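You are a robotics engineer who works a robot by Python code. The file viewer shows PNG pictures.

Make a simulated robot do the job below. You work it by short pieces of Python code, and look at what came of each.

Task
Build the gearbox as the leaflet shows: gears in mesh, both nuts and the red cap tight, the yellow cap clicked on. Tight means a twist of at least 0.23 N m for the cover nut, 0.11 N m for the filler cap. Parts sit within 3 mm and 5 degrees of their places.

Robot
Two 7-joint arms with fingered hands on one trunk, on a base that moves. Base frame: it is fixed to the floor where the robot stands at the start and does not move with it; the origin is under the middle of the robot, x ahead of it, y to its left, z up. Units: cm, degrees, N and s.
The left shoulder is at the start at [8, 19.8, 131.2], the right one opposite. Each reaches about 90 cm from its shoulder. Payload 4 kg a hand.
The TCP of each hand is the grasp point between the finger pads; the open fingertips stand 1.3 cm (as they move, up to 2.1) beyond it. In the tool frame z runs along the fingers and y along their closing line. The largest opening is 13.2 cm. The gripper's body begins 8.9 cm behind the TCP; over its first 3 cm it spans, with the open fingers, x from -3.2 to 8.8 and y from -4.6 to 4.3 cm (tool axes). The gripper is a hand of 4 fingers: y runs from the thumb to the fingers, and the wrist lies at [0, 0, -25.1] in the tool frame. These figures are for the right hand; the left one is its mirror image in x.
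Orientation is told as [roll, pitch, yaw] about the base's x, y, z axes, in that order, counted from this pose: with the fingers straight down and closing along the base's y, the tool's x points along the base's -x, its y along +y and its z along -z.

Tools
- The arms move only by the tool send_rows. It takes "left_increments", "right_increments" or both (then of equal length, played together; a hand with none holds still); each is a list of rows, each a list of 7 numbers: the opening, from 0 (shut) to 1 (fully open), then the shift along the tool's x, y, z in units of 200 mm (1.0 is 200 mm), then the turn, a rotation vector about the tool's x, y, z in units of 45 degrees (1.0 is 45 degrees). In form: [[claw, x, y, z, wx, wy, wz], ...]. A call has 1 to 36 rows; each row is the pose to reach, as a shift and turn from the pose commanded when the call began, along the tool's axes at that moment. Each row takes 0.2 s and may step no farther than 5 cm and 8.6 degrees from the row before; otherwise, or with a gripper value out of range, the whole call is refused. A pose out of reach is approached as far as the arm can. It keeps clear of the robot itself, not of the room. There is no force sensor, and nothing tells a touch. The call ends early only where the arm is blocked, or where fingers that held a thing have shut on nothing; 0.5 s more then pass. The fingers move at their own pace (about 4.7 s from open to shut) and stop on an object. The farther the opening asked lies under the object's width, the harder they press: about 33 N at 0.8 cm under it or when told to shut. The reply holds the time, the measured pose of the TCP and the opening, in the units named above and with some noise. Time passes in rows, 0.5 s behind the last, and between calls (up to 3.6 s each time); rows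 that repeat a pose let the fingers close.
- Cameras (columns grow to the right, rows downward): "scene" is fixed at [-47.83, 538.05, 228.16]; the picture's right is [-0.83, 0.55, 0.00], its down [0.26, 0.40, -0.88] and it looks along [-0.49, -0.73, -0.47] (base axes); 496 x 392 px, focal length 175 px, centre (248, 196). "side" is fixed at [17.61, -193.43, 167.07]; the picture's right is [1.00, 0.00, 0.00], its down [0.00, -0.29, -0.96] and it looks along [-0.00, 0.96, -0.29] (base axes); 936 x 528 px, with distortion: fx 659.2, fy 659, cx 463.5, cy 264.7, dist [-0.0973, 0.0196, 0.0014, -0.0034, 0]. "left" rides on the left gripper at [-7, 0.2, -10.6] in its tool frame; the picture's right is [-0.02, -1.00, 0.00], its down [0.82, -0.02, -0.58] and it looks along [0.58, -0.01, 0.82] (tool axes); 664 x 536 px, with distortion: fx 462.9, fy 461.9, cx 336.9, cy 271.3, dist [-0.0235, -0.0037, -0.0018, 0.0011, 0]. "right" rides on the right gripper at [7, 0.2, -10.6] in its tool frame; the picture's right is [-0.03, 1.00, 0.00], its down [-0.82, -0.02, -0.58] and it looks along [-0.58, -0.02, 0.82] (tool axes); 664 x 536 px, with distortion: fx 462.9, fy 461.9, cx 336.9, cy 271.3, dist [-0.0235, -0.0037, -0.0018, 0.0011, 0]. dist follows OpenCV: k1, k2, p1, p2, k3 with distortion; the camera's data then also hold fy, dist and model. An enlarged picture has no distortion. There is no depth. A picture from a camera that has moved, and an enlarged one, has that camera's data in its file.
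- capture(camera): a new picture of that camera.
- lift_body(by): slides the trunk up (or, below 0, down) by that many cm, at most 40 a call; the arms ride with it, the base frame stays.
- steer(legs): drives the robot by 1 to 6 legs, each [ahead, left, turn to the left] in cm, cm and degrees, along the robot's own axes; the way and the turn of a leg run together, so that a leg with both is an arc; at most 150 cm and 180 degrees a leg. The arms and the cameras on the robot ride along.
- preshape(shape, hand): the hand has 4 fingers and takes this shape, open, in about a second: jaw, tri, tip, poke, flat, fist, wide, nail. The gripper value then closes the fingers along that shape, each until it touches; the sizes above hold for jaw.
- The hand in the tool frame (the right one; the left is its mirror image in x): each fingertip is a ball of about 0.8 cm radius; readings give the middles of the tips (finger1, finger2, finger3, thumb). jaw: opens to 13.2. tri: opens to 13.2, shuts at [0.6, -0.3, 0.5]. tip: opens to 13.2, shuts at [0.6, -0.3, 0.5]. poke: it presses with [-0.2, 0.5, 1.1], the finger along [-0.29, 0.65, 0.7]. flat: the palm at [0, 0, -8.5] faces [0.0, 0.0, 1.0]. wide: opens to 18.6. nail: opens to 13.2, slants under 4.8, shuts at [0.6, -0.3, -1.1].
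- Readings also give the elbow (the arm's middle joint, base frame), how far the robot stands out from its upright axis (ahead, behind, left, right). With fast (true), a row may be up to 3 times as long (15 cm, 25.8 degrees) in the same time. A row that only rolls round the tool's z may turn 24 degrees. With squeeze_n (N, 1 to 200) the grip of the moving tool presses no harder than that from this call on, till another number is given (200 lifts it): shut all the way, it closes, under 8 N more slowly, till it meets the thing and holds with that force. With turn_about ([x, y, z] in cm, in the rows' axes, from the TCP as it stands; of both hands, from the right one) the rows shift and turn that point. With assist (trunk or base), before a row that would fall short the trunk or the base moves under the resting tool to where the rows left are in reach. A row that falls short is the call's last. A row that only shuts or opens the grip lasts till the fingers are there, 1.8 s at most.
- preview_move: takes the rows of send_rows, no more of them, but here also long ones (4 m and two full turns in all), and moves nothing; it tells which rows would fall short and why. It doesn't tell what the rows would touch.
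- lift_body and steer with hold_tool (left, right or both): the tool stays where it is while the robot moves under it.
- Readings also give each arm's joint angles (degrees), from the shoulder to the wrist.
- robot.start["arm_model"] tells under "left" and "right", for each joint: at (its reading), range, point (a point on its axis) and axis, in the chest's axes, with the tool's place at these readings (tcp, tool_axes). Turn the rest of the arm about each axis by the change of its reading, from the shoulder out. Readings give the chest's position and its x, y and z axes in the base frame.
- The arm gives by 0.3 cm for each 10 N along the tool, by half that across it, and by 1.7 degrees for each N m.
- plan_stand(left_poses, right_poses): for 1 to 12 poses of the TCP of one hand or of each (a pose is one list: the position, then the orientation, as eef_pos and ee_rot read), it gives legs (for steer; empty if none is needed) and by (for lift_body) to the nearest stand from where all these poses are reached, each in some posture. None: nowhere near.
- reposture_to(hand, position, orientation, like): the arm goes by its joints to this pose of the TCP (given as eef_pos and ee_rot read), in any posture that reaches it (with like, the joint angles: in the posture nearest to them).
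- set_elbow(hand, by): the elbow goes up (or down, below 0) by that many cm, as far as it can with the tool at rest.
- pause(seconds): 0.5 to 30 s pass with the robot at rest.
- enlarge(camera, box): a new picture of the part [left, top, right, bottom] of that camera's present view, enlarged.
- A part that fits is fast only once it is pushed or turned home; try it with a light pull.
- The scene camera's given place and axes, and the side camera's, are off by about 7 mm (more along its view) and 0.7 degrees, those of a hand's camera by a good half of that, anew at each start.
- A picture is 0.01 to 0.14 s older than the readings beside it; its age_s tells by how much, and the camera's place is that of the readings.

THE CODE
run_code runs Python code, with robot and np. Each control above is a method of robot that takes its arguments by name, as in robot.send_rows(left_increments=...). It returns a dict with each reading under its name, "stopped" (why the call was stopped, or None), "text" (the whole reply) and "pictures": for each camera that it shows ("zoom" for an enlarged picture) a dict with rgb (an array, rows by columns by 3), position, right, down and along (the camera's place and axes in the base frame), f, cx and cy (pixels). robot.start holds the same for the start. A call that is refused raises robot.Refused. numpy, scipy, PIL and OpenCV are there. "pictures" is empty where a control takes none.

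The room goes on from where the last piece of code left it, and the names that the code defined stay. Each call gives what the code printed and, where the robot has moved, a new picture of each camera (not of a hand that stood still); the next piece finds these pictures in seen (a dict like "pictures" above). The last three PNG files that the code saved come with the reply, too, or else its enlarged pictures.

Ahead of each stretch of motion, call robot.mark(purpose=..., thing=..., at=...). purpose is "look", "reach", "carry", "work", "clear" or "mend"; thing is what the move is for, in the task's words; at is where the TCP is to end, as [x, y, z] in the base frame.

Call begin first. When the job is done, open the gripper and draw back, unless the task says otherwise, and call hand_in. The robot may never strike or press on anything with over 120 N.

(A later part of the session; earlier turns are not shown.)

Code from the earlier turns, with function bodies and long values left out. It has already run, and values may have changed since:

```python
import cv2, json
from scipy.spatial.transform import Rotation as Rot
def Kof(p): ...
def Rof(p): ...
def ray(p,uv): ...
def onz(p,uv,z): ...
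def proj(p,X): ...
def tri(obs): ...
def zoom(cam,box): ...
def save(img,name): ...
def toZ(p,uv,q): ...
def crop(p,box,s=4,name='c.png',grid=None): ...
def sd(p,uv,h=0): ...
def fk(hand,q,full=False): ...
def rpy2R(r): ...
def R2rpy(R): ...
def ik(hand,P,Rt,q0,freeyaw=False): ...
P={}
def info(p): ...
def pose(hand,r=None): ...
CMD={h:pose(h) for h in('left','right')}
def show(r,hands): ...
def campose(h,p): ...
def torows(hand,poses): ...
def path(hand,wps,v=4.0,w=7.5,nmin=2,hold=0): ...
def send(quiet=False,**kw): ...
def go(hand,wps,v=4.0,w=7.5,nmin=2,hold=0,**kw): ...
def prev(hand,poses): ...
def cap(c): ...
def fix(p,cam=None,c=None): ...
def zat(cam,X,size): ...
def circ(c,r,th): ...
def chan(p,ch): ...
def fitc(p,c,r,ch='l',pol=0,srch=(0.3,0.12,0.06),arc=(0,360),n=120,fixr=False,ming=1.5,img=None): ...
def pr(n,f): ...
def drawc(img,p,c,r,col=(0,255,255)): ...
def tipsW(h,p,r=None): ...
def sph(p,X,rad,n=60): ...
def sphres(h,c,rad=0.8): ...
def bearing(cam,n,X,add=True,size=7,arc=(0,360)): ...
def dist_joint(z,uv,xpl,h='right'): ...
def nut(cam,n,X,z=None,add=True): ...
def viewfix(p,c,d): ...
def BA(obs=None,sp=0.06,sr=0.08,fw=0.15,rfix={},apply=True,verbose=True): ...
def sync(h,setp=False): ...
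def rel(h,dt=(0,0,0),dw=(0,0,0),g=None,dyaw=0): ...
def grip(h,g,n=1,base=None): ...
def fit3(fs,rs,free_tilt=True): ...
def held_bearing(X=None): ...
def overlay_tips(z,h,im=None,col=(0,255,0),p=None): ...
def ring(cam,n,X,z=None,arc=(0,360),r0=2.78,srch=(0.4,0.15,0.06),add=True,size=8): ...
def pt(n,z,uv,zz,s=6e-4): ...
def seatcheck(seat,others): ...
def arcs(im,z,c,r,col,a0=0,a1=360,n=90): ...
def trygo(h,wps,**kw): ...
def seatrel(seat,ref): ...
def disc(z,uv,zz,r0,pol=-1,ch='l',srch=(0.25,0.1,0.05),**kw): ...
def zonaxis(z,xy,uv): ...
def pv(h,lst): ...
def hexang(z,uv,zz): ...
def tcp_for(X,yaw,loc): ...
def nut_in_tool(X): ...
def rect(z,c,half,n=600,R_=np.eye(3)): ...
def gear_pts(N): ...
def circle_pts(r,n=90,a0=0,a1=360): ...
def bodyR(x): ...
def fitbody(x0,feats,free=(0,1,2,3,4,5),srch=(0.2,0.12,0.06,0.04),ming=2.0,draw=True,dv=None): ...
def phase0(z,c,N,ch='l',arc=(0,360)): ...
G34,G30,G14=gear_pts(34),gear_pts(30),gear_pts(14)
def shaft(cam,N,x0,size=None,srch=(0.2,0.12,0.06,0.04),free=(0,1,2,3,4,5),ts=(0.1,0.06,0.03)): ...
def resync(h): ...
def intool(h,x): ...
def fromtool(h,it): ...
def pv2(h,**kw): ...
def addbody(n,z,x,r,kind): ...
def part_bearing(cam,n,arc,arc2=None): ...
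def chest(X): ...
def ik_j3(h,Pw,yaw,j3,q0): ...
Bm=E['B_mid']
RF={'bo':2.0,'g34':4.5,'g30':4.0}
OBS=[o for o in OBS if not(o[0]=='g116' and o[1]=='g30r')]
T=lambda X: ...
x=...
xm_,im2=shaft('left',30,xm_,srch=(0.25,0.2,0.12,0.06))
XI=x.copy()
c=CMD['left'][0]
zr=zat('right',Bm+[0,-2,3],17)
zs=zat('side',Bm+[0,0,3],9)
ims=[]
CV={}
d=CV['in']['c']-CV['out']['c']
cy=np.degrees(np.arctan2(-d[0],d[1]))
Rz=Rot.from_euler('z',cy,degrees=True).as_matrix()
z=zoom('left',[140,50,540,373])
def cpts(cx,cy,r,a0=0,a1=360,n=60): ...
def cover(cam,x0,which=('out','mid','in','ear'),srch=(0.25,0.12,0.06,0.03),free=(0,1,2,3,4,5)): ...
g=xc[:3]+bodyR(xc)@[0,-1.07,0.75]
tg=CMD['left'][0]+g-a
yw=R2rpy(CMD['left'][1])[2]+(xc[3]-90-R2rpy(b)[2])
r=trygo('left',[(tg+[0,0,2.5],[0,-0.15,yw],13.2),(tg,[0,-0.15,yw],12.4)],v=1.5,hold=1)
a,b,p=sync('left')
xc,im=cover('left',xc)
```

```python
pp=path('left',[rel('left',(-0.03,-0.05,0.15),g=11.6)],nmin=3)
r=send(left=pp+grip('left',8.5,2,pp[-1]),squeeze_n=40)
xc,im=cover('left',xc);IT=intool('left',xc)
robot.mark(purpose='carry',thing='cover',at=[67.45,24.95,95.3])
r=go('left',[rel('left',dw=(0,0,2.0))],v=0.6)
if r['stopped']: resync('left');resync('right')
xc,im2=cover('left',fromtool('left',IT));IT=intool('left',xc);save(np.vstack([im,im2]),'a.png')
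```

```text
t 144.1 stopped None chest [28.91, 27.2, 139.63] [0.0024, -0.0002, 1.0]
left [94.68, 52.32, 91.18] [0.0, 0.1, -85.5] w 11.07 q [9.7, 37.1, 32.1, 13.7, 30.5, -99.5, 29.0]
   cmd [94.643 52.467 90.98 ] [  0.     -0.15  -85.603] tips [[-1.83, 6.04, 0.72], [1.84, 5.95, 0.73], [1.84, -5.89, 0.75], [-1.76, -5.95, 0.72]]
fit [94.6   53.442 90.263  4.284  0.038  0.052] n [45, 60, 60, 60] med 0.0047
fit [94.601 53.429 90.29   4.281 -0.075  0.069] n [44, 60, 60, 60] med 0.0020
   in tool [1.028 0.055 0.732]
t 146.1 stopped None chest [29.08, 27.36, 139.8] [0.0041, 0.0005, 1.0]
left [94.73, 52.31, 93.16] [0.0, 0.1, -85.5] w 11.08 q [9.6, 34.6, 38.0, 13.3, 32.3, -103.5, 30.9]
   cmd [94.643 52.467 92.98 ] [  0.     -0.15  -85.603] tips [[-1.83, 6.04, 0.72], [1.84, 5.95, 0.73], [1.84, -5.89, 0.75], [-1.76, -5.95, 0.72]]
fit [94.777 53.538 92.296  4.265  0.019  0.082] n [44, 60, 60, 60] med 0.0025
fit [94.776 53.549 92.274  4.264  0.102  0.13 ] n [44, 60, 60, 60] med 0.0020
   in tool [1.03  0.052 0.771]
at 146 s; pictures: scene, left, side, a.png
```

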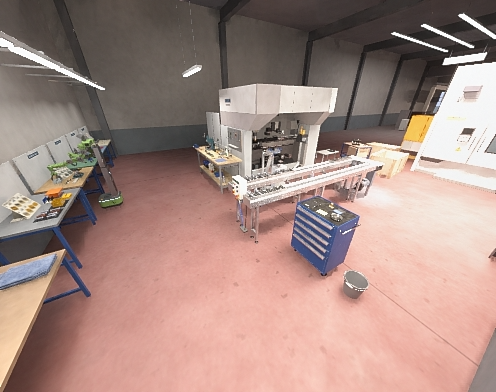

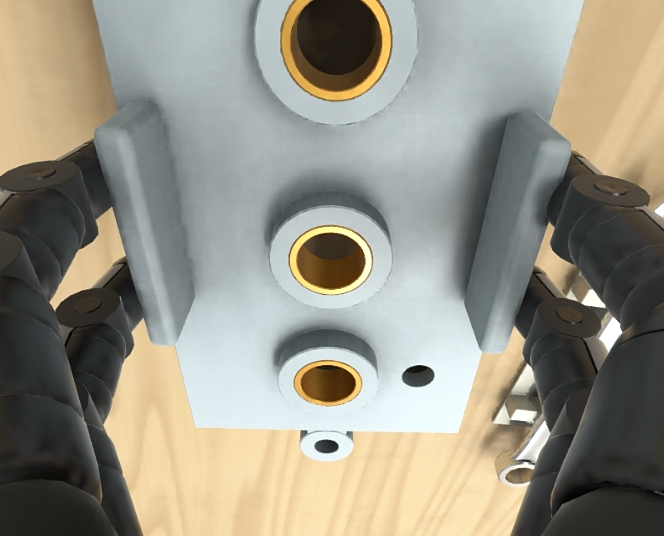

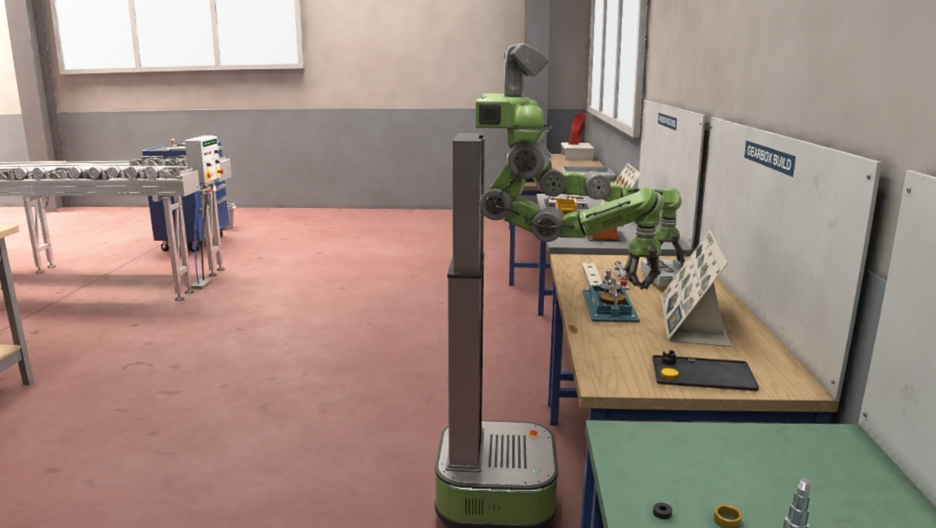

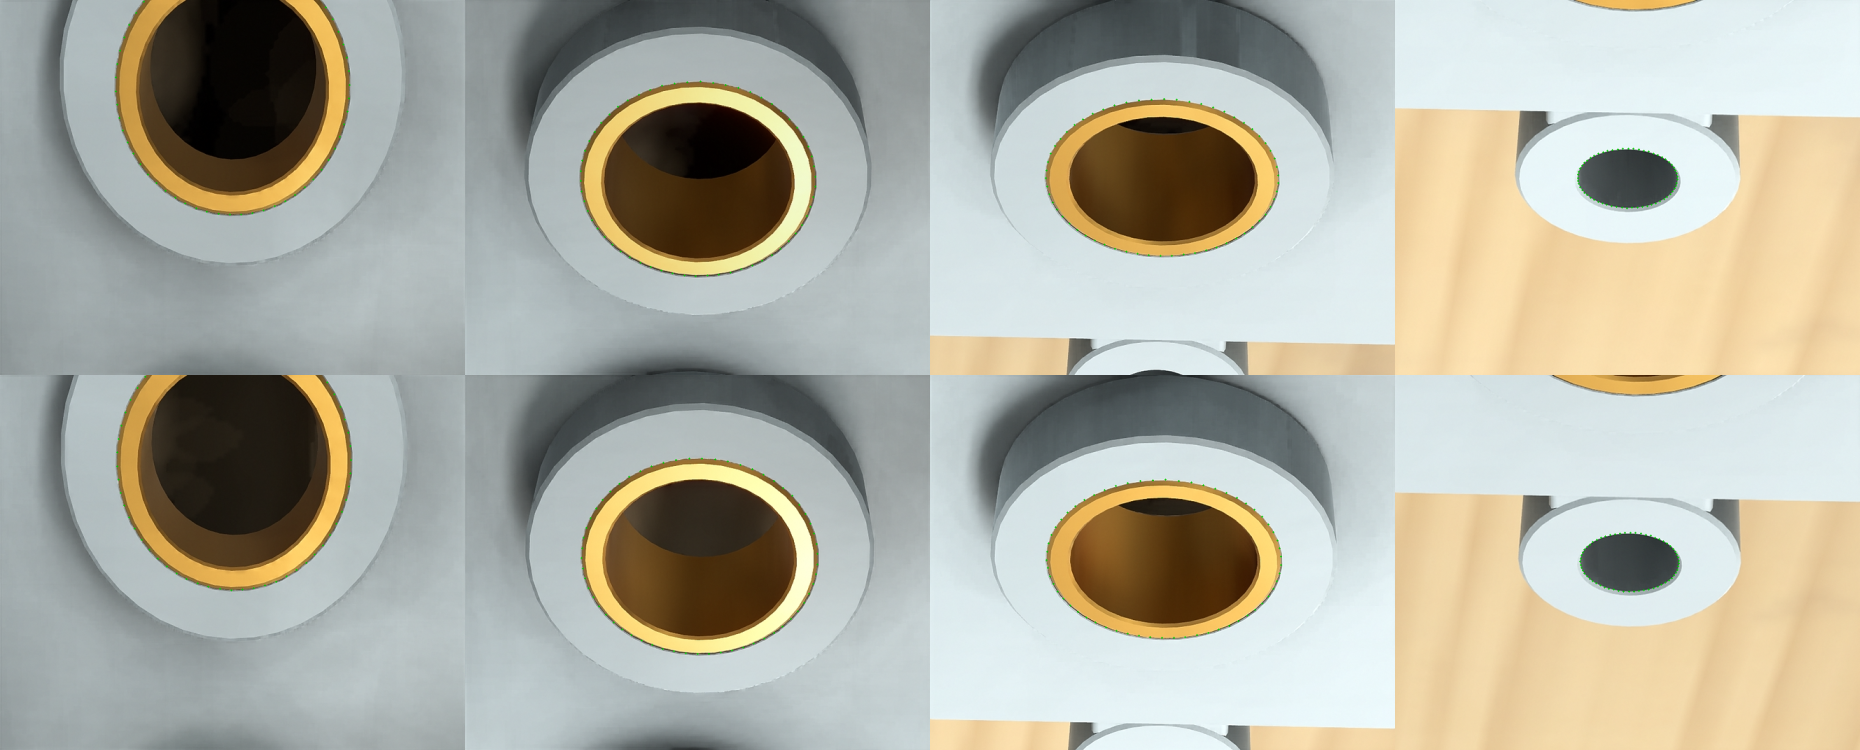

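```python
E=BA(rfix=RF,sp=0.1,verbose=False);print({k:E[k] for k in('G_out','G_mid','T_in','studN','studF','s_in','s_mid','s_out')})
d=E['studF']-E['studN'];HY=np.degrees(np.arctan2(-d[0],d[1]));print(HY,np.linalg.norm(d))
o=[-0.15,-0.3,HY-89.85]
T=lambda X:tcp_for(X,o,IT[0])+[-0.02,-0.08,0]
c=T(np.r_[E['G_mid'][:2],100.4])
r=trygo('left',[([89,52,99.5],[0,-0.2,-87],None),([78,44,104.5],[-0.1,-0.3,-91],None),([c[0]+2,c[1]+3,104.7],o,None),([c[0],c[1]+0.1,103.9],o,None),(c,o,None)],v=3.0,hold=4)
if r['stopped']: resync('left');resync('right')
a,b,p=sync('left');xc,im=cover('left',fromtool('left',IT));save(im,'a.png')
zr=zat('right',Bm+[0,-8,6],17);zs=zat('side',Bm+[0,0,6],9);save(np.hstack([zr['rgb'][:526],zs['rgb'][:526]]),'b.png')
```

```text
{'G_out': array([67.174, 19.922, 90.8  ]), 'G_mid': array([67.555, 26.038, 92.469]), 'T_in': array([68.365, 31.54 , 94.942]), 'studN': array([66.716, 12.918, 94.47 ]), 'studF': array([68.186, 37.021, 94.47 ]), 's_in': array([67.849, 31.465, 88.033]), 's_mid': array([67.52 , 25.969, 88.033]), 's_out': array([67.163, 19.969, 88.033])}
-3.490114568964312 24.147223709957654
22 rows every row is in reach
left fingertips at the last pose, as now bent (base frame): [[73.3, 22.7, 100.5], [73.5, 26.3, 100.4], [61.6, 27.0, 100.4], [61.4, 23.4, 100.5]]
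t 151.3 stopped None chest [28.86, 27.07, 139.68] [0.0023, -0.0007, 1.0]
left [67.53, 24.97, 101.03] [-0.3, -0.1, -93.5] w 11.08 q [-32.0, -33.5, 88.6, 55.1, 56.3, -142.7, 88.3]
   cmd [ 67.425  24.937 101.177] [ -0.15  -0.3  -93.34] tips [[-1.83, 6.04, 0.72], [1.84, 5.95, 0.73], [1.84, -5.89, 0.75], [-1.87, -5.86, 0.68]]
sync left cam [ 67.441  24.952 100.885] [ -0.205  -0.212 -93.449] read [ 67.53  24.97 101.03] cam-cmd [ 0.016  0.015 -0.292]
fit [ 67.567  25.979 100.111  -3.637  -0.182   0.531] n [44, 60, 60, 60] med 0.0021
fit [ 67.568  25.979 100.112  -3.636  -0.184   0.532] n [44, 60, 60, 60] med 0.0022
   in tool [1.035 0.068 0.769]
at 151 s; pictures: scene, left, side, a.png, b.png
```

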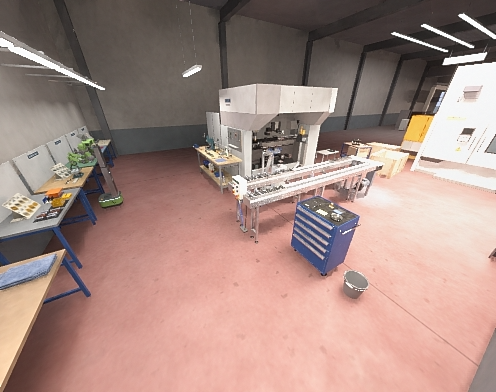

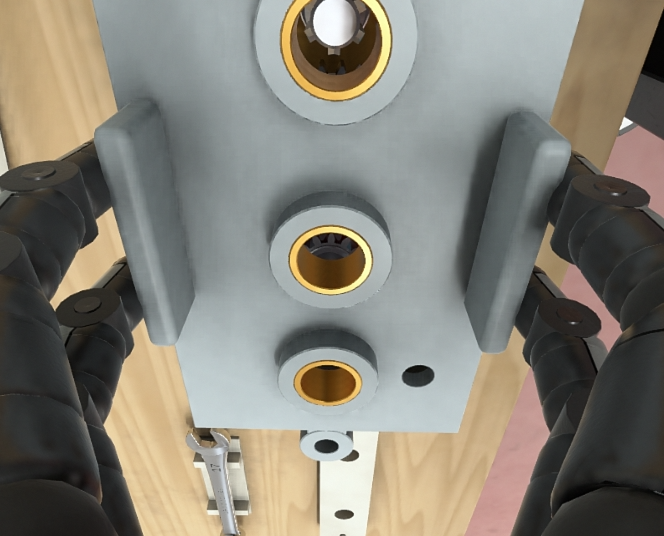

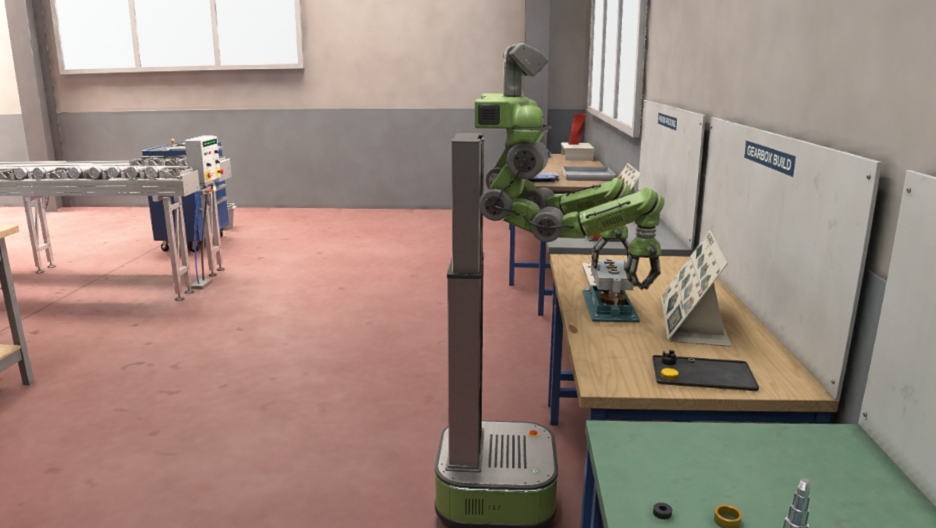

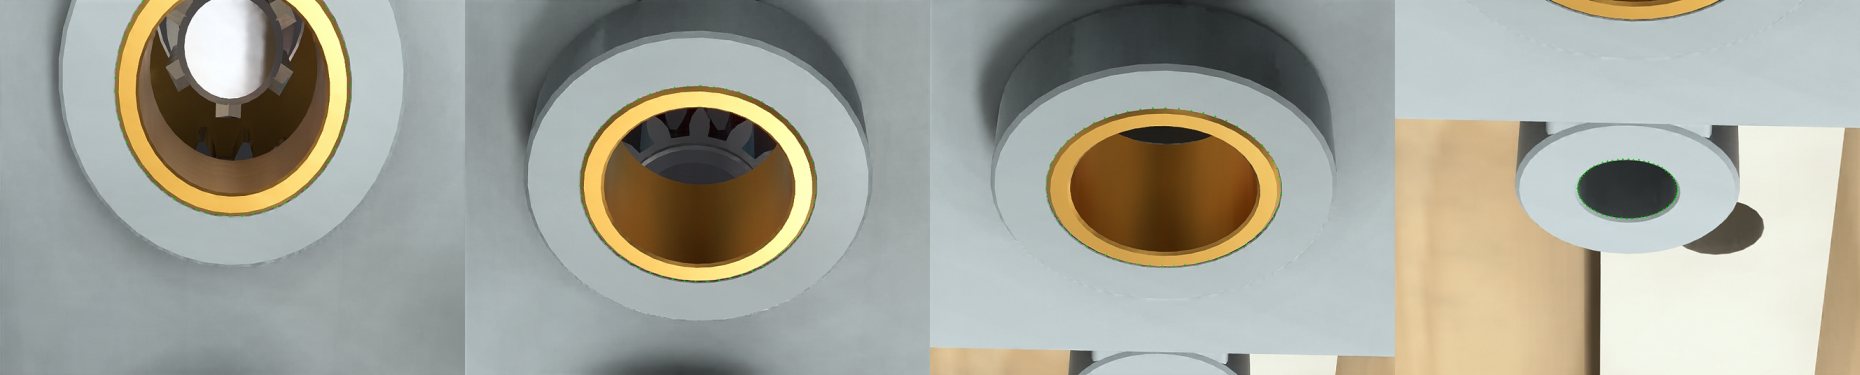

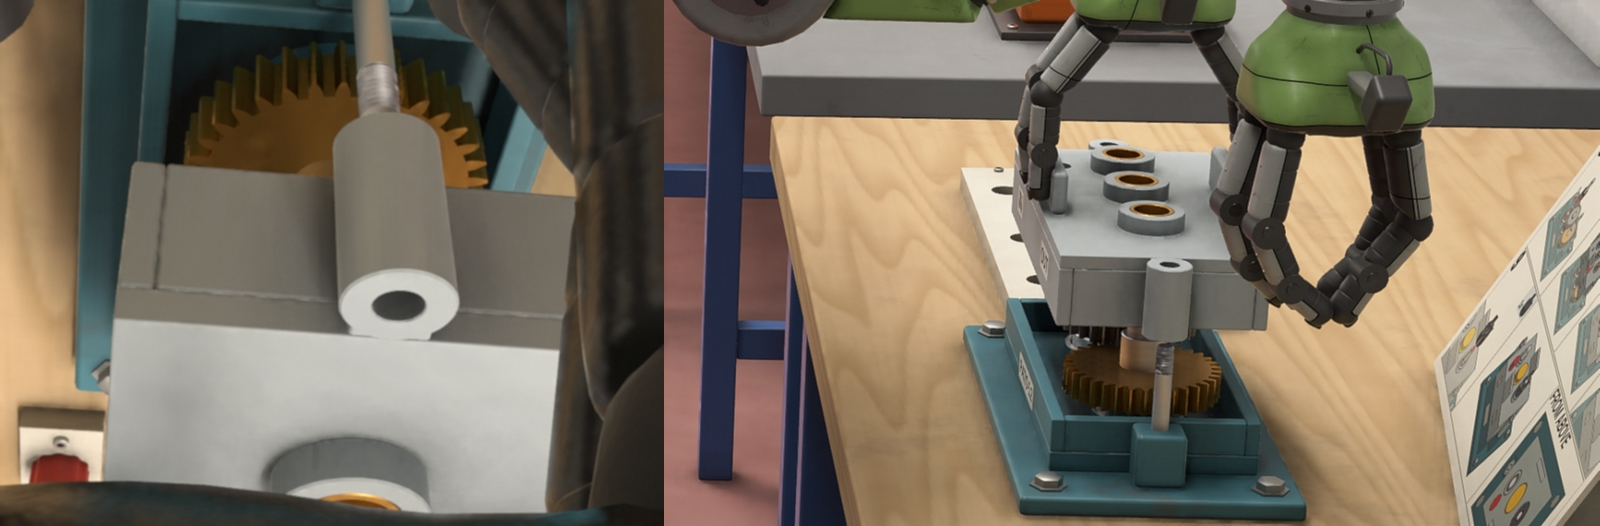

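```python
OBS=[o_ for o_ in OBS if o_[0]!='T_in']
def covercheck(xc,pin=True):
    Rc=bodyR(xc);ims=[]
    X=np.r_[E['G_out'][:2],97.5];z=zat('left',X,3.5);im=z['rgb'].copy();f=fitc(z,X,0.6,'b',-1,srch=(0.2,0.08,0.04),img=im,arc=(-20,200));pr('out top',f);ims.append(im)
    ax=lambda cy,zz:xc[:3]+Rc@[0,cy,0]+Rc[:,2]*(zz-(xc[:3]+Rc@[0,cy,0])[2])
    print('out shaft - bush axis',f['c']-ax(-6.0,97.5))
    if pin:
        z=zat('left',XI[:3]+[0,-1,0],5);z['rgb']=(255*(z['rgb']/255.)**0.55).astype(np.uint8);k=G14[0][:,1]<-1.05
        xp,i2=fitbody(np.r_[XI[:2],92.57,XI[3],0,0],[(z,(G14[0][k],G14[1][k]),0,'b',-1)],free=(0,1),ming=1.5);ims+=i2
        print('in shaft - bush axis',xp[:3]+[0,0,4.3]-ax(5.5,96.87))
    X=xc[:3]+Rc@[0,-13.1,-1];z=zat('right',X-[0,0,2.5],9);im=z['rgb'].copy();f=fitc(z,X+[0,-0.15,0],0.55,'l',1,srch=(0.3,0.1,0.04),img=im);pr('near ear',f)
    return ims,z,f,im
ims,z,f,im=covercheck(xc)
for zz in(94.47,92.7,89.5): arcs(im,z,np.r_[f['c'][:2]+bodyR(xc)[:2,2]*(94.5-f['c'][2]),zz],0.5,(255,0,0),n=24)
save(np.hstack(ims+[im]),'a.png')
```

```text
out top [67.208 19.853 97.5  ] r 0.593 rms 0.0010 n 85
out shaft - bush axis [ 0.044 -0.13  -0.   ]
fit [67.9   31.363 92.57   7.355  0.     0.   ] n [37] med 0.0118
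in shaft - bush axis [ 0.014 -0.095 -0.   ]
near ear [66.708 13.123 99.162] r 0.549 rms 0.0073 n 120
at 151 s; pictures: a.png
```

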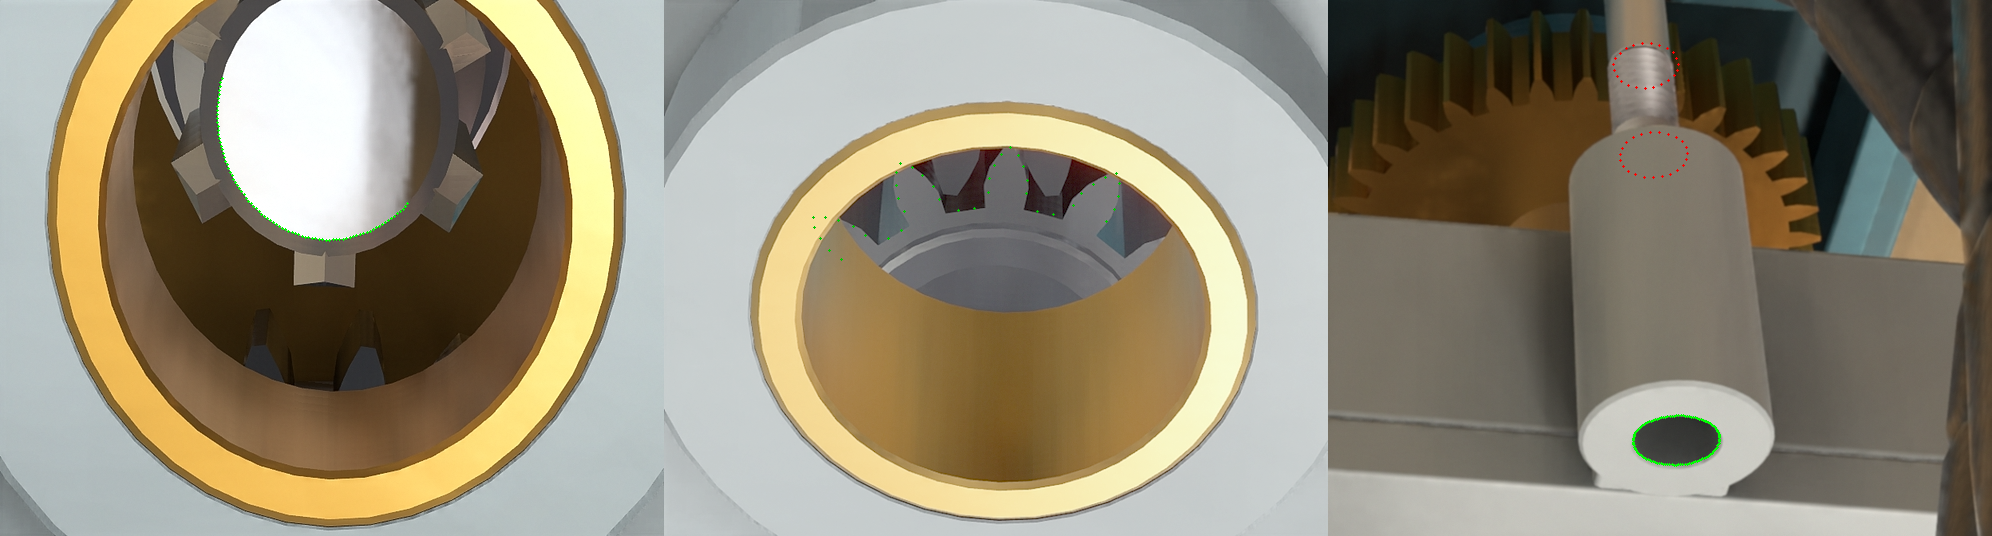

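```python
def relw(h,dw=(0,0,0),rv=(0,0,0),about=None,g=None,base=None):
    p0,Rc=base or CMD[h];Rr=Rot.from_rotvec(rv,degrees=True).as_matrix();ab=p0+(Rc@np.array(about,float) if about is not None else 0)
    return (ab+Rr@(p0-ab)+np.array(dw,float),R2rpy(Rr@Rc),g)
z0=xc[2];t0=IT[0].copy()
w1=relw('left',(0.025,-0.08,-0.25),(0.16,-0.48,0.1),(0,0,4.5));w2=(w1[0]+[0,0,-1.35],w1[1],None)
r=go('left',[w1,w2],v=0.35,w=0.4,hold=1)
a,b,p=sync('left');xc,im=cover('left',fromtool('left',IT));print('down',z0-xc[2])
ims,z,f,im=covercheck(xc,False);zs=zat('side',Bm+[0,0,6],9)
save(np.hstack(ims+[im,cv2.resize(zs['rgb'][60:480,230:750],(664,536))]),'a.png')
```

```text
t 153.0 stopped None chest [28.86, 27.08, 139.69] [0.0023, -0.0006, 1.0]
left [67.4, 24.87, 99.57] [0.2, 0.1, -93.5] w 11.08 q [-32.5, -33.3, 85.6, 56.8, 53.6, -139.7, 86.4]
   cmd [67.412 24.845 99.577] [  0.32   -0.113 -93.242] tips [[-1.83, 6.04, 0.72], [1.84, 5.95, 0.73], [1.84, -5.89, 0.75], [-1.87, -5.86, 0.68]]
sync left cam [67.361 24.93  99.646] [  0.347  -0.028 -93.499] read [67.4  24.87 99.57] cam-cmd [-0.051  0.085  0.069]
fit [67.495 25.961 98.871 -3.684 -0.031 -0.031] n [44, 60, 60, 60] med 0.0035
fit [67.496 25.959 98.876 -3.682 -0.049 -0.025] n [44, 60, 60, 60] med 0.0024
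   in tool [1.036 0.067 0.77 ]
down 1.2366084530957409
out top [67.149 19.902 97.5  ] r 0.605 rms 0.0010 n 120
out shaft - bush axis [ 0.038 -0.068 -0.   ]
near ear [66.752 12.729 97.887] r 0.542 rms 0.0054 n 120
at 153 s; pictures: scene, left, side, a.png
```

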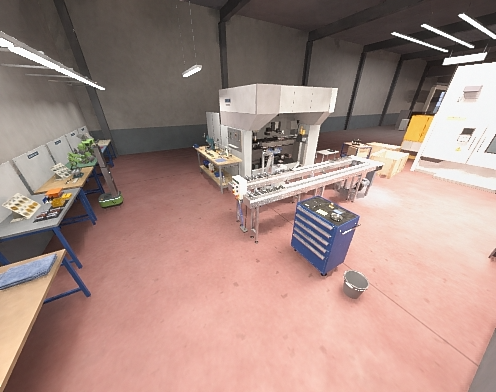

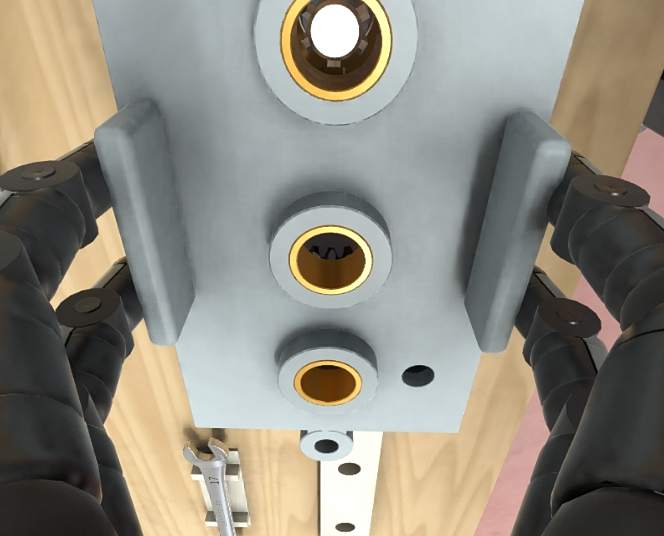

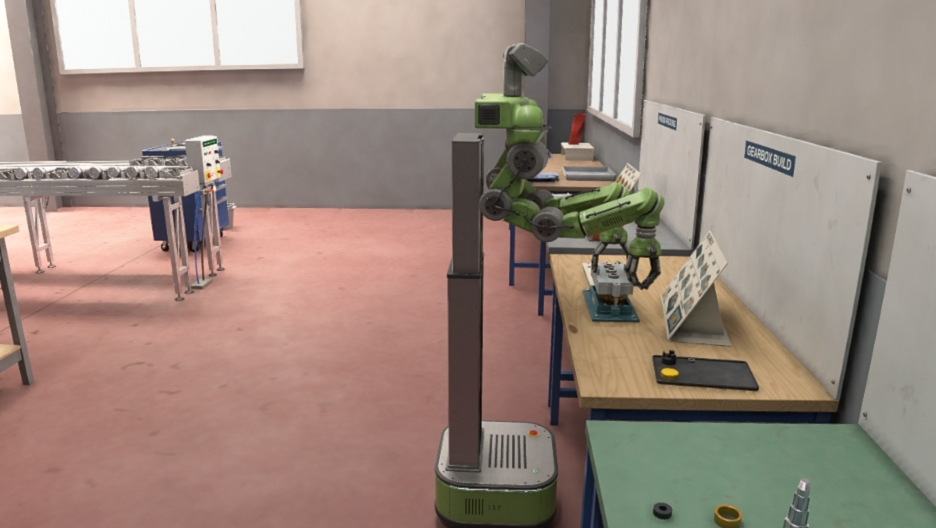

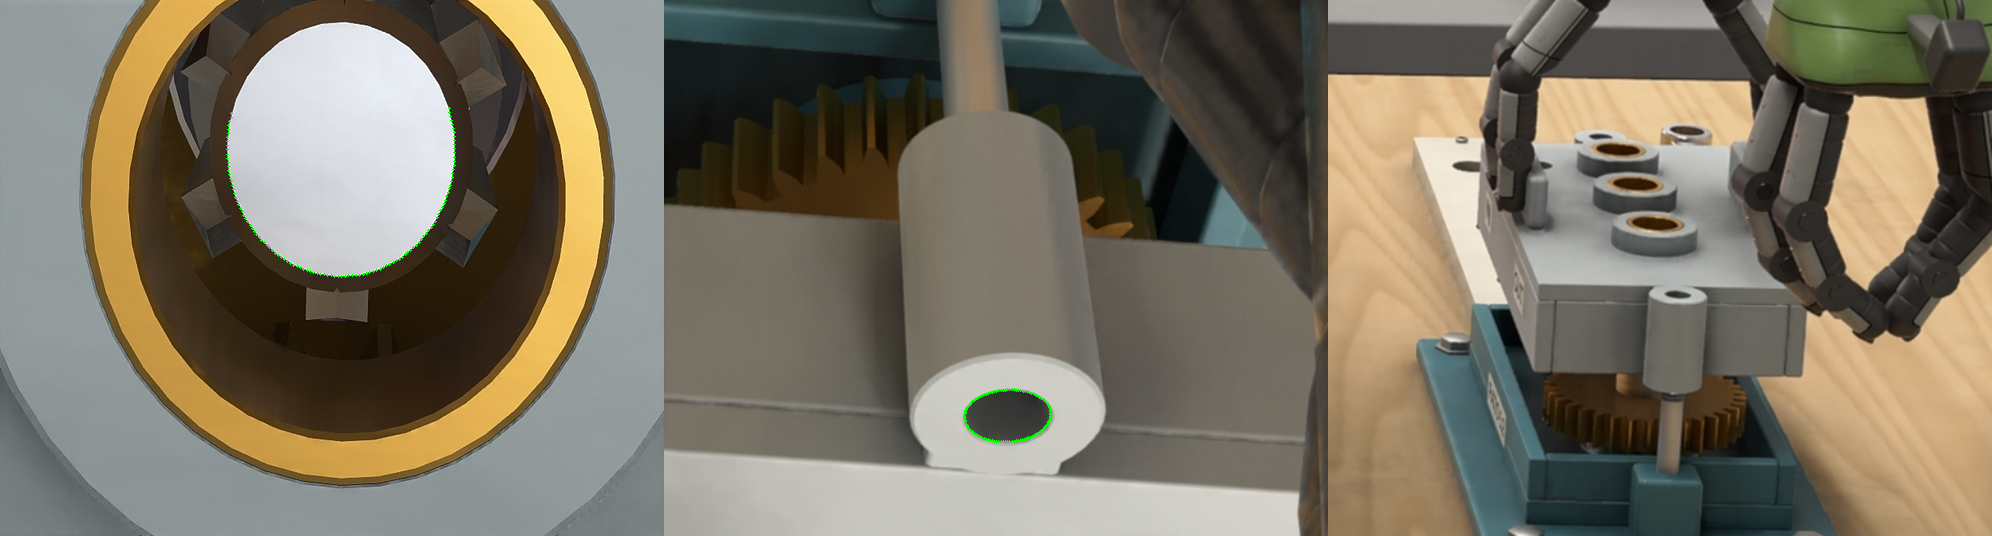

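```python
z0=xc[2]
r=go('left',[rel('left',dw=(0.01,-0.02,-2.4))],v=0.5)
xc,im=cover('left',fromtool('left',IT));it=intool('left',xc);print('down',z0-xc[2])
if not r['stopped'] and z0-xc[2]>2.1 and abs(it[0][2]-t0[2])<0.06:
    r=go('left',[rel('left',dw=(0,0,-1.95))],v=0.45,hold=1)
    xc,im=cover('left',fromtool('left',IT),which=('mid','in','fill'));print('down',z0-xc[2])
zr=zat('right',Bm+[0,-8,3],17);zs=zat('side',Bm+[0,0,3],9);save(np.hstack([zr['rgb'][:526],zs['rgb'][:526]]),'b.png')
```

```text
t 154.8 stopped None chest [28.86, 27.06, 139.68] [0.0023, -0.0008, 1.0]
left [67.42, 24.85, 97.16] [0.2, 0.1, -93.5] w 11.08 q [-32.6, -32.3, 81.0, 58.0, 50.2, -135.0, 83.1]
   cmd [67.422 24.825 97.177] [  0.32   -0.113 -93.242] tips [[-1.83, 6.04, 0.72], [1.84, 5.95, 0.73], [1.84, -5.89, 0.75], [-1.87, -5.86, 0.68]]
fit [67.508 25.959 96.267 -3.622 -0.114 -0.062] n [44, 60, 49, 60] med 0.0048
fit [67.508 25.949 96.287 -3.62  -0.199 -0.071] n [44, 60, 46, 60] med 0.0026
   in tool [1.032 0.069 0.767]
down 2.5887352100068597
t 156.2 stopped None chest [28.82, 27.08, 139.74] [0.0015, -0.0006, 1.0]
left [67.38, 24.63, 95.53] [0.1, 0.0, -93.5] w 11.07 q [-32.5, -31.3, 77.9, 58.1, 48.2, -131.9, 80.9]
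   cmd [67.422 24.825 95.227] [  0.32   -0.113 -93.242] tips [[-1.83, 6.04, 0.72], [1.84, 5.95, 0.73], [1.84, -5.89, 0.75], [-1.81, -5.93, 0.75]]
fit [67.496 25.939 94.793 -3.823 -0.095 -0.063] n [60, 42, 60] med 0.0075
fit [67.512 25.965 94.738 -3.663  0.211 -0.006] n [58, 42, 55] med 0.0052
   in tool [1.064 0.059 0.799]
down 4.1374568978236255
at 156 s; pictures: scene, left, side, b.png
```

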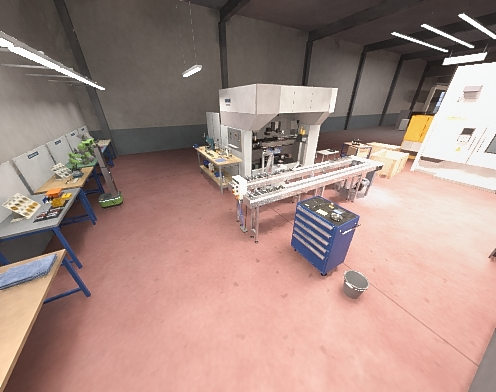

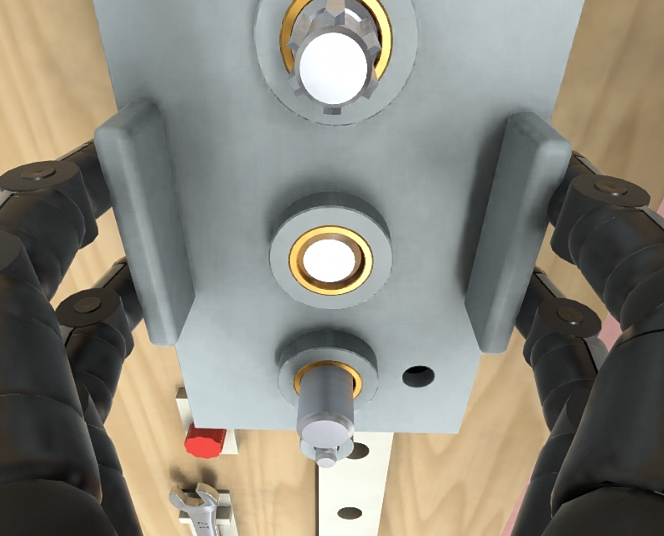

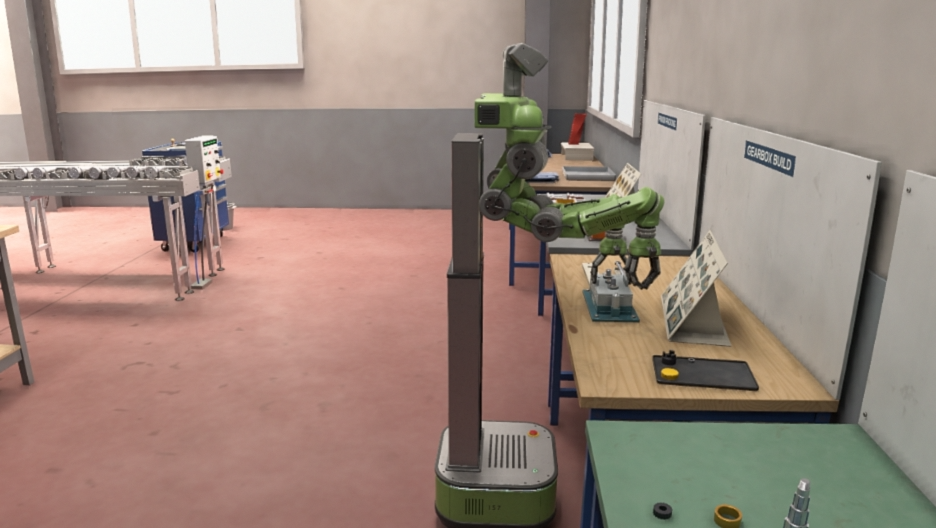

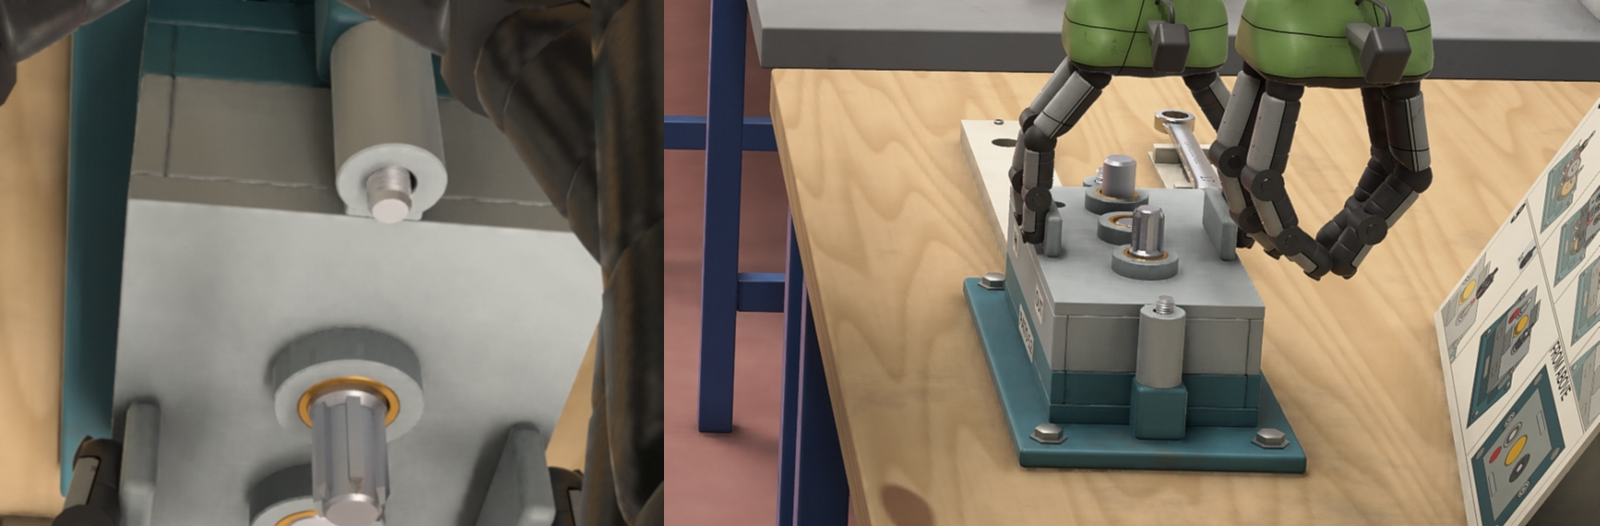

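```python
robot.mark(purpose='clear',thing='cover',at=[80,60,100])
r=go('left',[rel('left',dw=(0,0,0.25),g=12.5)],nmin=4,hold=1)
a,b,p=sync('left')
xc,im=cover('left',xc,which=('mid','fill'),free=(0,1,2,3));XC=xc.copy()
zo=zat('left',np.r_[E['G_out'][:2],97.3],3);P['spl']=zo;f=fitc(zo,np.r_[E['G_out'][:2],97.5],0.6,'b',-1,srch=(0.2,0.08,0.04));pr('out top',f);OBS.append(('T_out','to',f))
zm=zat('left',xc[:3],5);f=fitc(zm,xc[:3],1.275,'yel',-1,srch=(0.15,0.08,0.04));pr('bush',f);OBS.append(('C_mid','bush',f))
X=xc[:3]+bodyR(xc)@[-3.58,6.09,-1];zf=zat('left',X,4);f=fitc(zf,X,0.64,'l',1,srch=(0.15,0.08,0.04));pr('fill',f);OBS.append(('C_fill','fill',f))
save(np.hstack([zo['rgb'],zm['rgb'],zf['rgb']]),'a.png')
c=CMD['left'][0]
pl_=path('left',[(c+[0.2,0.5,4],[0,0,-93],12.5),([75,38,101],[0,0,-95],9),([80,60,100],[0,0,-97],6)])
resync('right');CMD['right']=(CMD['right'][0]+[0,0,0.1],CMD['right'][1])
a,b,p=sync('right');nt,f,im=nut_in_tool(a+b@[-1.8,0,0.7]);print(fit3([f],[0.53]));NT=nt.copy()
SN=E['studN'];tg=tcp_for(SN+[0,0,0.8+1.0],205,NT)+[0,0,0.15]
pr_=path('right',[(tg+[0.5,-2,2.5],185,None),(tg,205,None)],hold=2)
pr_=grip('right',0,4)+pr_;n=max(len(pr_),len(pl_))
q=robot.preview_move(right_increments=torows('right',pr_+[pr_[-1]]*(n-len(pr_))),left_increments=torows('left',pl_+[pl_[-1]]*(n-len(pl_))));print(len(pr_),len(pl_),q['text'])
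assert 'every row is in reach' in q['text']
robot.mark(purpose='carry',thing='cover nut',at=list(tg-[0,0,1.2]))
r=send(right=pr_,left=pl_)
if r['stopped']: resync('left');resync('right')
a,b,p=sync('right');nt,f,im=nut_in_tool(a+b@NT)
z=zat('right',SN+[0,0,0.7],5);zs=zat('side',SN,9);save(np.hstack([z['rgb'][:526],zs['rgb'][:526]]),'b.png')
```

```text
t 158.2 stopped None chest [28.82, 27.07, 139.73] [0.0015, -0.0007, 1.0]
left [67.37, 24.66, 95.48] [0.3, 0.1, -93.5] w 12.56 q [-32.5, -31.4, 77.9, 58.3, 47.9, -131.7, 80.8]
   cmd [67.422 24.825 95.477] [  0.32   -0.113 -93.242] tips [[-1.8, 6.96, 0.45], [1.81, 7.02, 0.49], [1.82, -6.93, 0.69], [-1.78, -7.15, 0.62]]
sync left cam [67.415 24.954 95.542] [  0.429  -0.058 -93.491] read [67.37 24.66 95.48] cam-cmd [-0.007  0.129  0.065]
fit [67.541 25.989 94.789 -3.734  0.211 -0.006] n [60, 60] med 0.0093
fit [67.552 25.978 94.796 -3.694  0.211 -0.006] n [57, 53] med 0.0054
   in tool [1.032 0.068 0.746]
out top [67.213 19.966 97.5  ] r 0.606 rms 0.0010 n 120
bush [67.546 25.978 94.796] r 1.268 rms 0.0050 n 103
fill [64.369 32.295 93.819] r 0.646 rms 0.0060 n 96
sync right cam [ 70.674  -2.901 103.081] [ 0.149 -0.095 94.644] read [ 70.59  -2.92 102.96] cam-cmd [-0.035 -0.159  0.041]
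cmd now [ 70.632  -2.911 103.021] [ 0.024 -0.048 94.572]
sync right cam [ 70.674  -2.901 103.081] [ 0.149 -0.095 94.644] read [ 70.59  -2.92 102.96] cam-cmd [ 0.042  0.009 -0.039]
nut [ 70.472  -1.061 102.384] r 0.529 rms 0.0015 n 60
nut in tool [-1.868  0.048  0.725]
(array([-1.867,  0.049,  0.723]), array([ 0.043, -0.226]), np.float64(0.001525515704535274))
22 14 every row is in reach
left fingertips at the last pose, as now bent (base frame): [[86.8, 57.3, 99.6], [87.2, 60.8, 99.6], [73.3, 62.6, 99.5], [72.8, 58.9, 99.5]]
right fingertips at the last pose, as now bent (base frame): [[70.3, 14.0, 96.5], [67.4, 11.7, 96.5], [66.1, 14.3, 96.5], [69.7, 15.2, 96.6]]
t 163.5 stopped None chest [28.69, 27.25, 139.86] [0.0018, 0.0004, 1.0]
left [79.9, 60.01, 100.14] [-0.1, 0.4, -97.2] w 6.02 q [21.3, -6.2, 64.6, 53.5, 58.0, -145.7, 33.3]
   cmd [ 80.  60. 100.] [  0.   0. -97.] tips [[-1.82, 3.79, 0.48], [1.81, 3.79, 0.51], [1.76, -3.77, 0.54], [-1.74, -3.81, 0.47]]
right [68.29, 13.92, 96.97] [0.2, -0.1, -155.1] w 0.5 q [-15.7, -42.4, 88.1, 58.3, 131.9, 131.2, -150.8]
   cmd [68.389 13.752 97.144] [   0.    0. -155.] tips [[1.81, 0.58, 0.45], [-1.82, 1.53, 0.43], [-1.79, -1.4, 0.48], [1.76, -0.68, 0.41]]
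sync right cam [68.379 13.972 97.053] [   0.279   -0.273 -154.972] read [68.29 13.92 96.97] cam-cmd [-0.01   0.22  -0.092]
nut [66.705 13.133 96.337] r 0.532 rms 0.0017 n 59
nut in tool [-1.855  0.049  0.708]
at 163 s; pictures: scene, right, left, side, a.png, b.png
```

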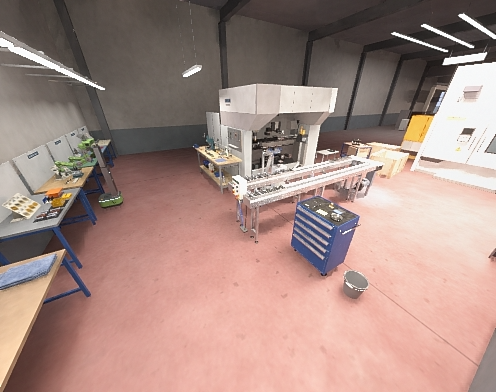

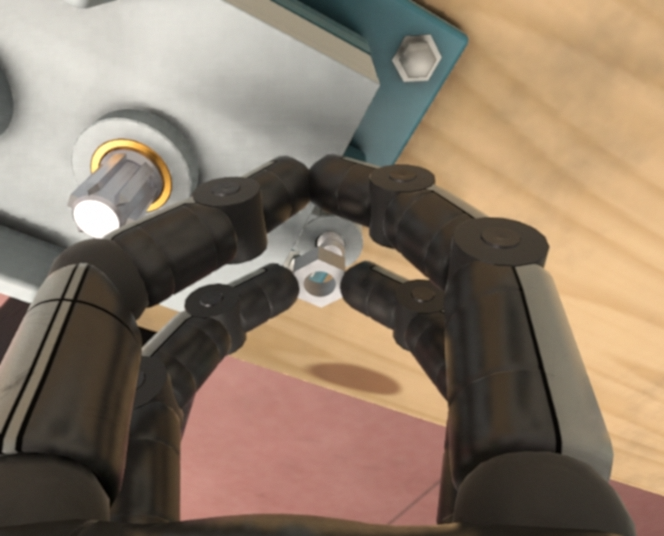

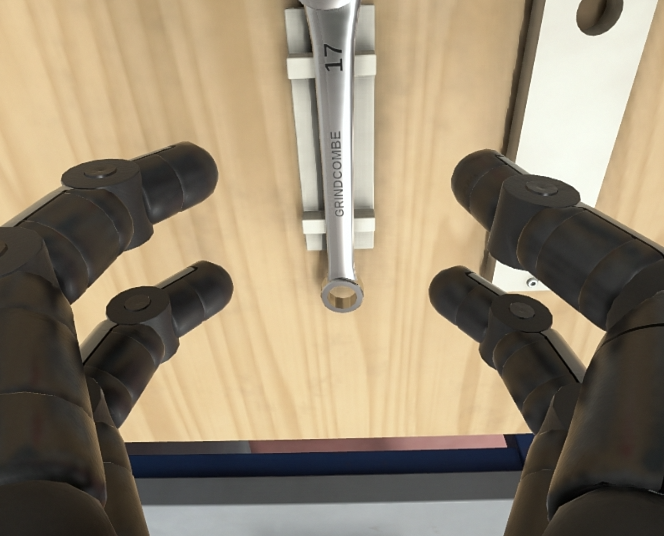

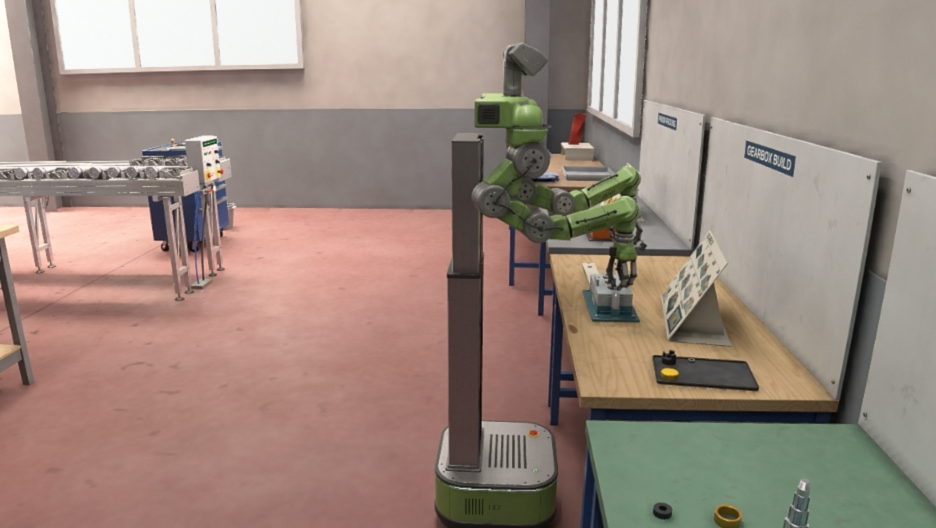

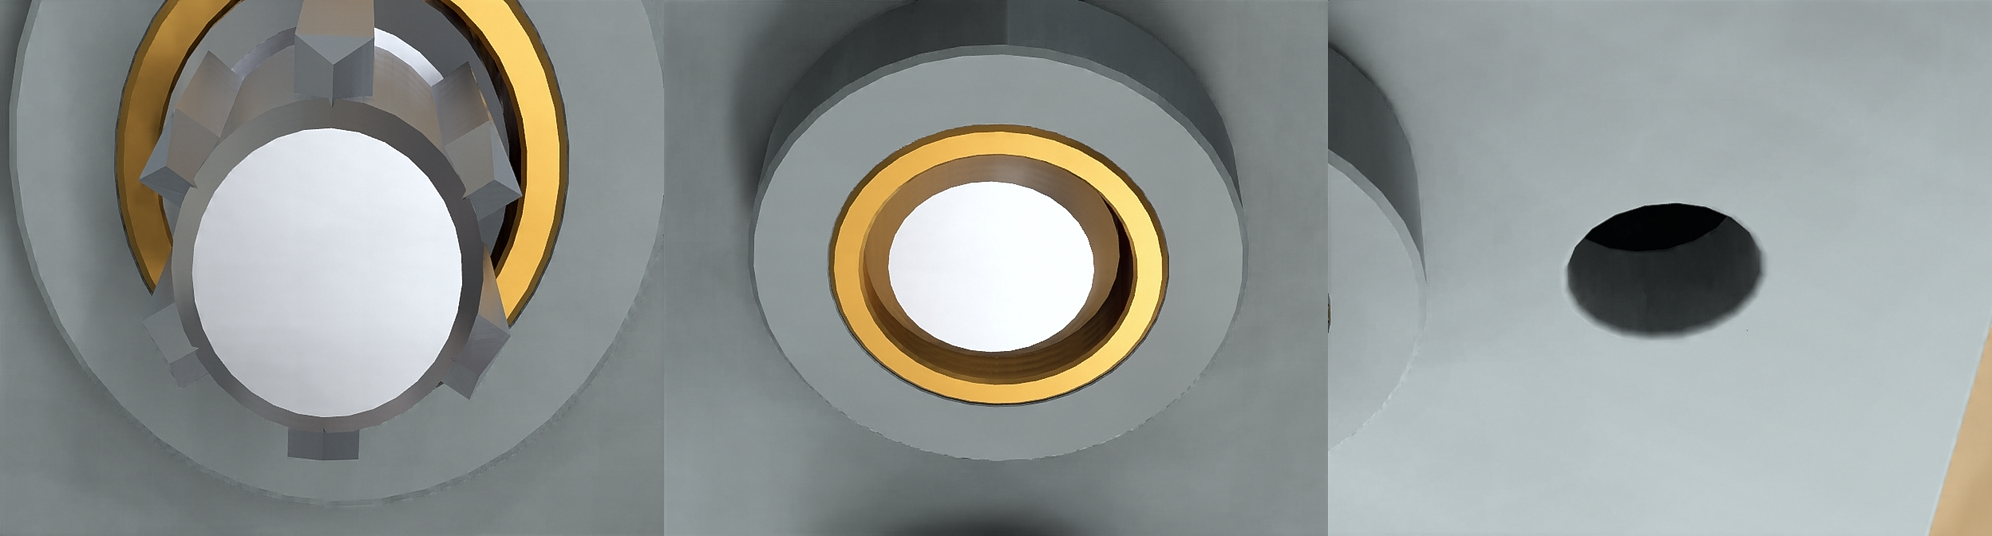

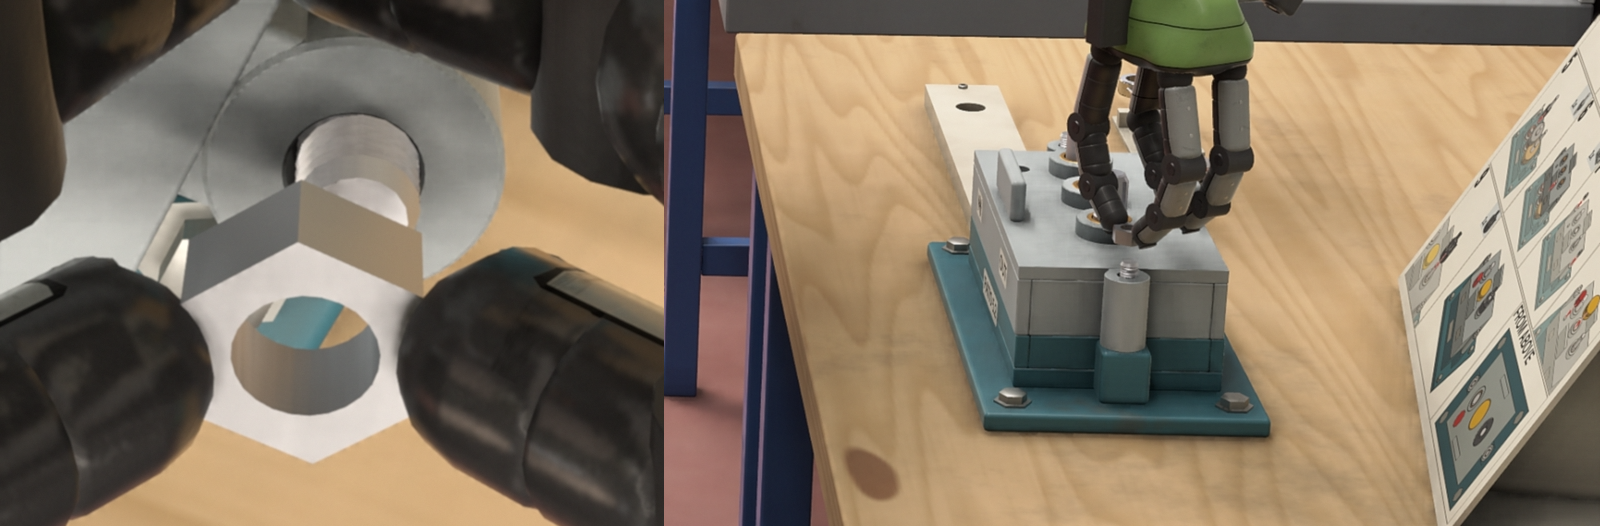

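```python
studN=np.array([66.716,12.918,94.47]);studF=np.array([68.186,37.021,94.47])
z1=zat('right',studN+[0,0,0.8],7);z2=zat('side',studN+[0,0,1.5],14);p=cap('right')
save(z1['rgb'],'a.png');save(z2['rgb'],'b.png');save(p['rgb'],'c.png');print(z1['rgb'].shape,z2['rgb'].shape)
a,b,_=sync('right');print(NT,a+b@NT)
```

```text
(536, 664, 3) (526, 936, 3)
sync right cam [68.379 13.972 97.053] [   0.279   -0.273 -154.972] read [68.29 13.92 96.97] cam-cmd [-0.01   0.22  -0.092]
[-1.868  0.048  0.725] [66.705 13.133 96.337]
at 163 s; pictures: a.png, b.png, c.png
```

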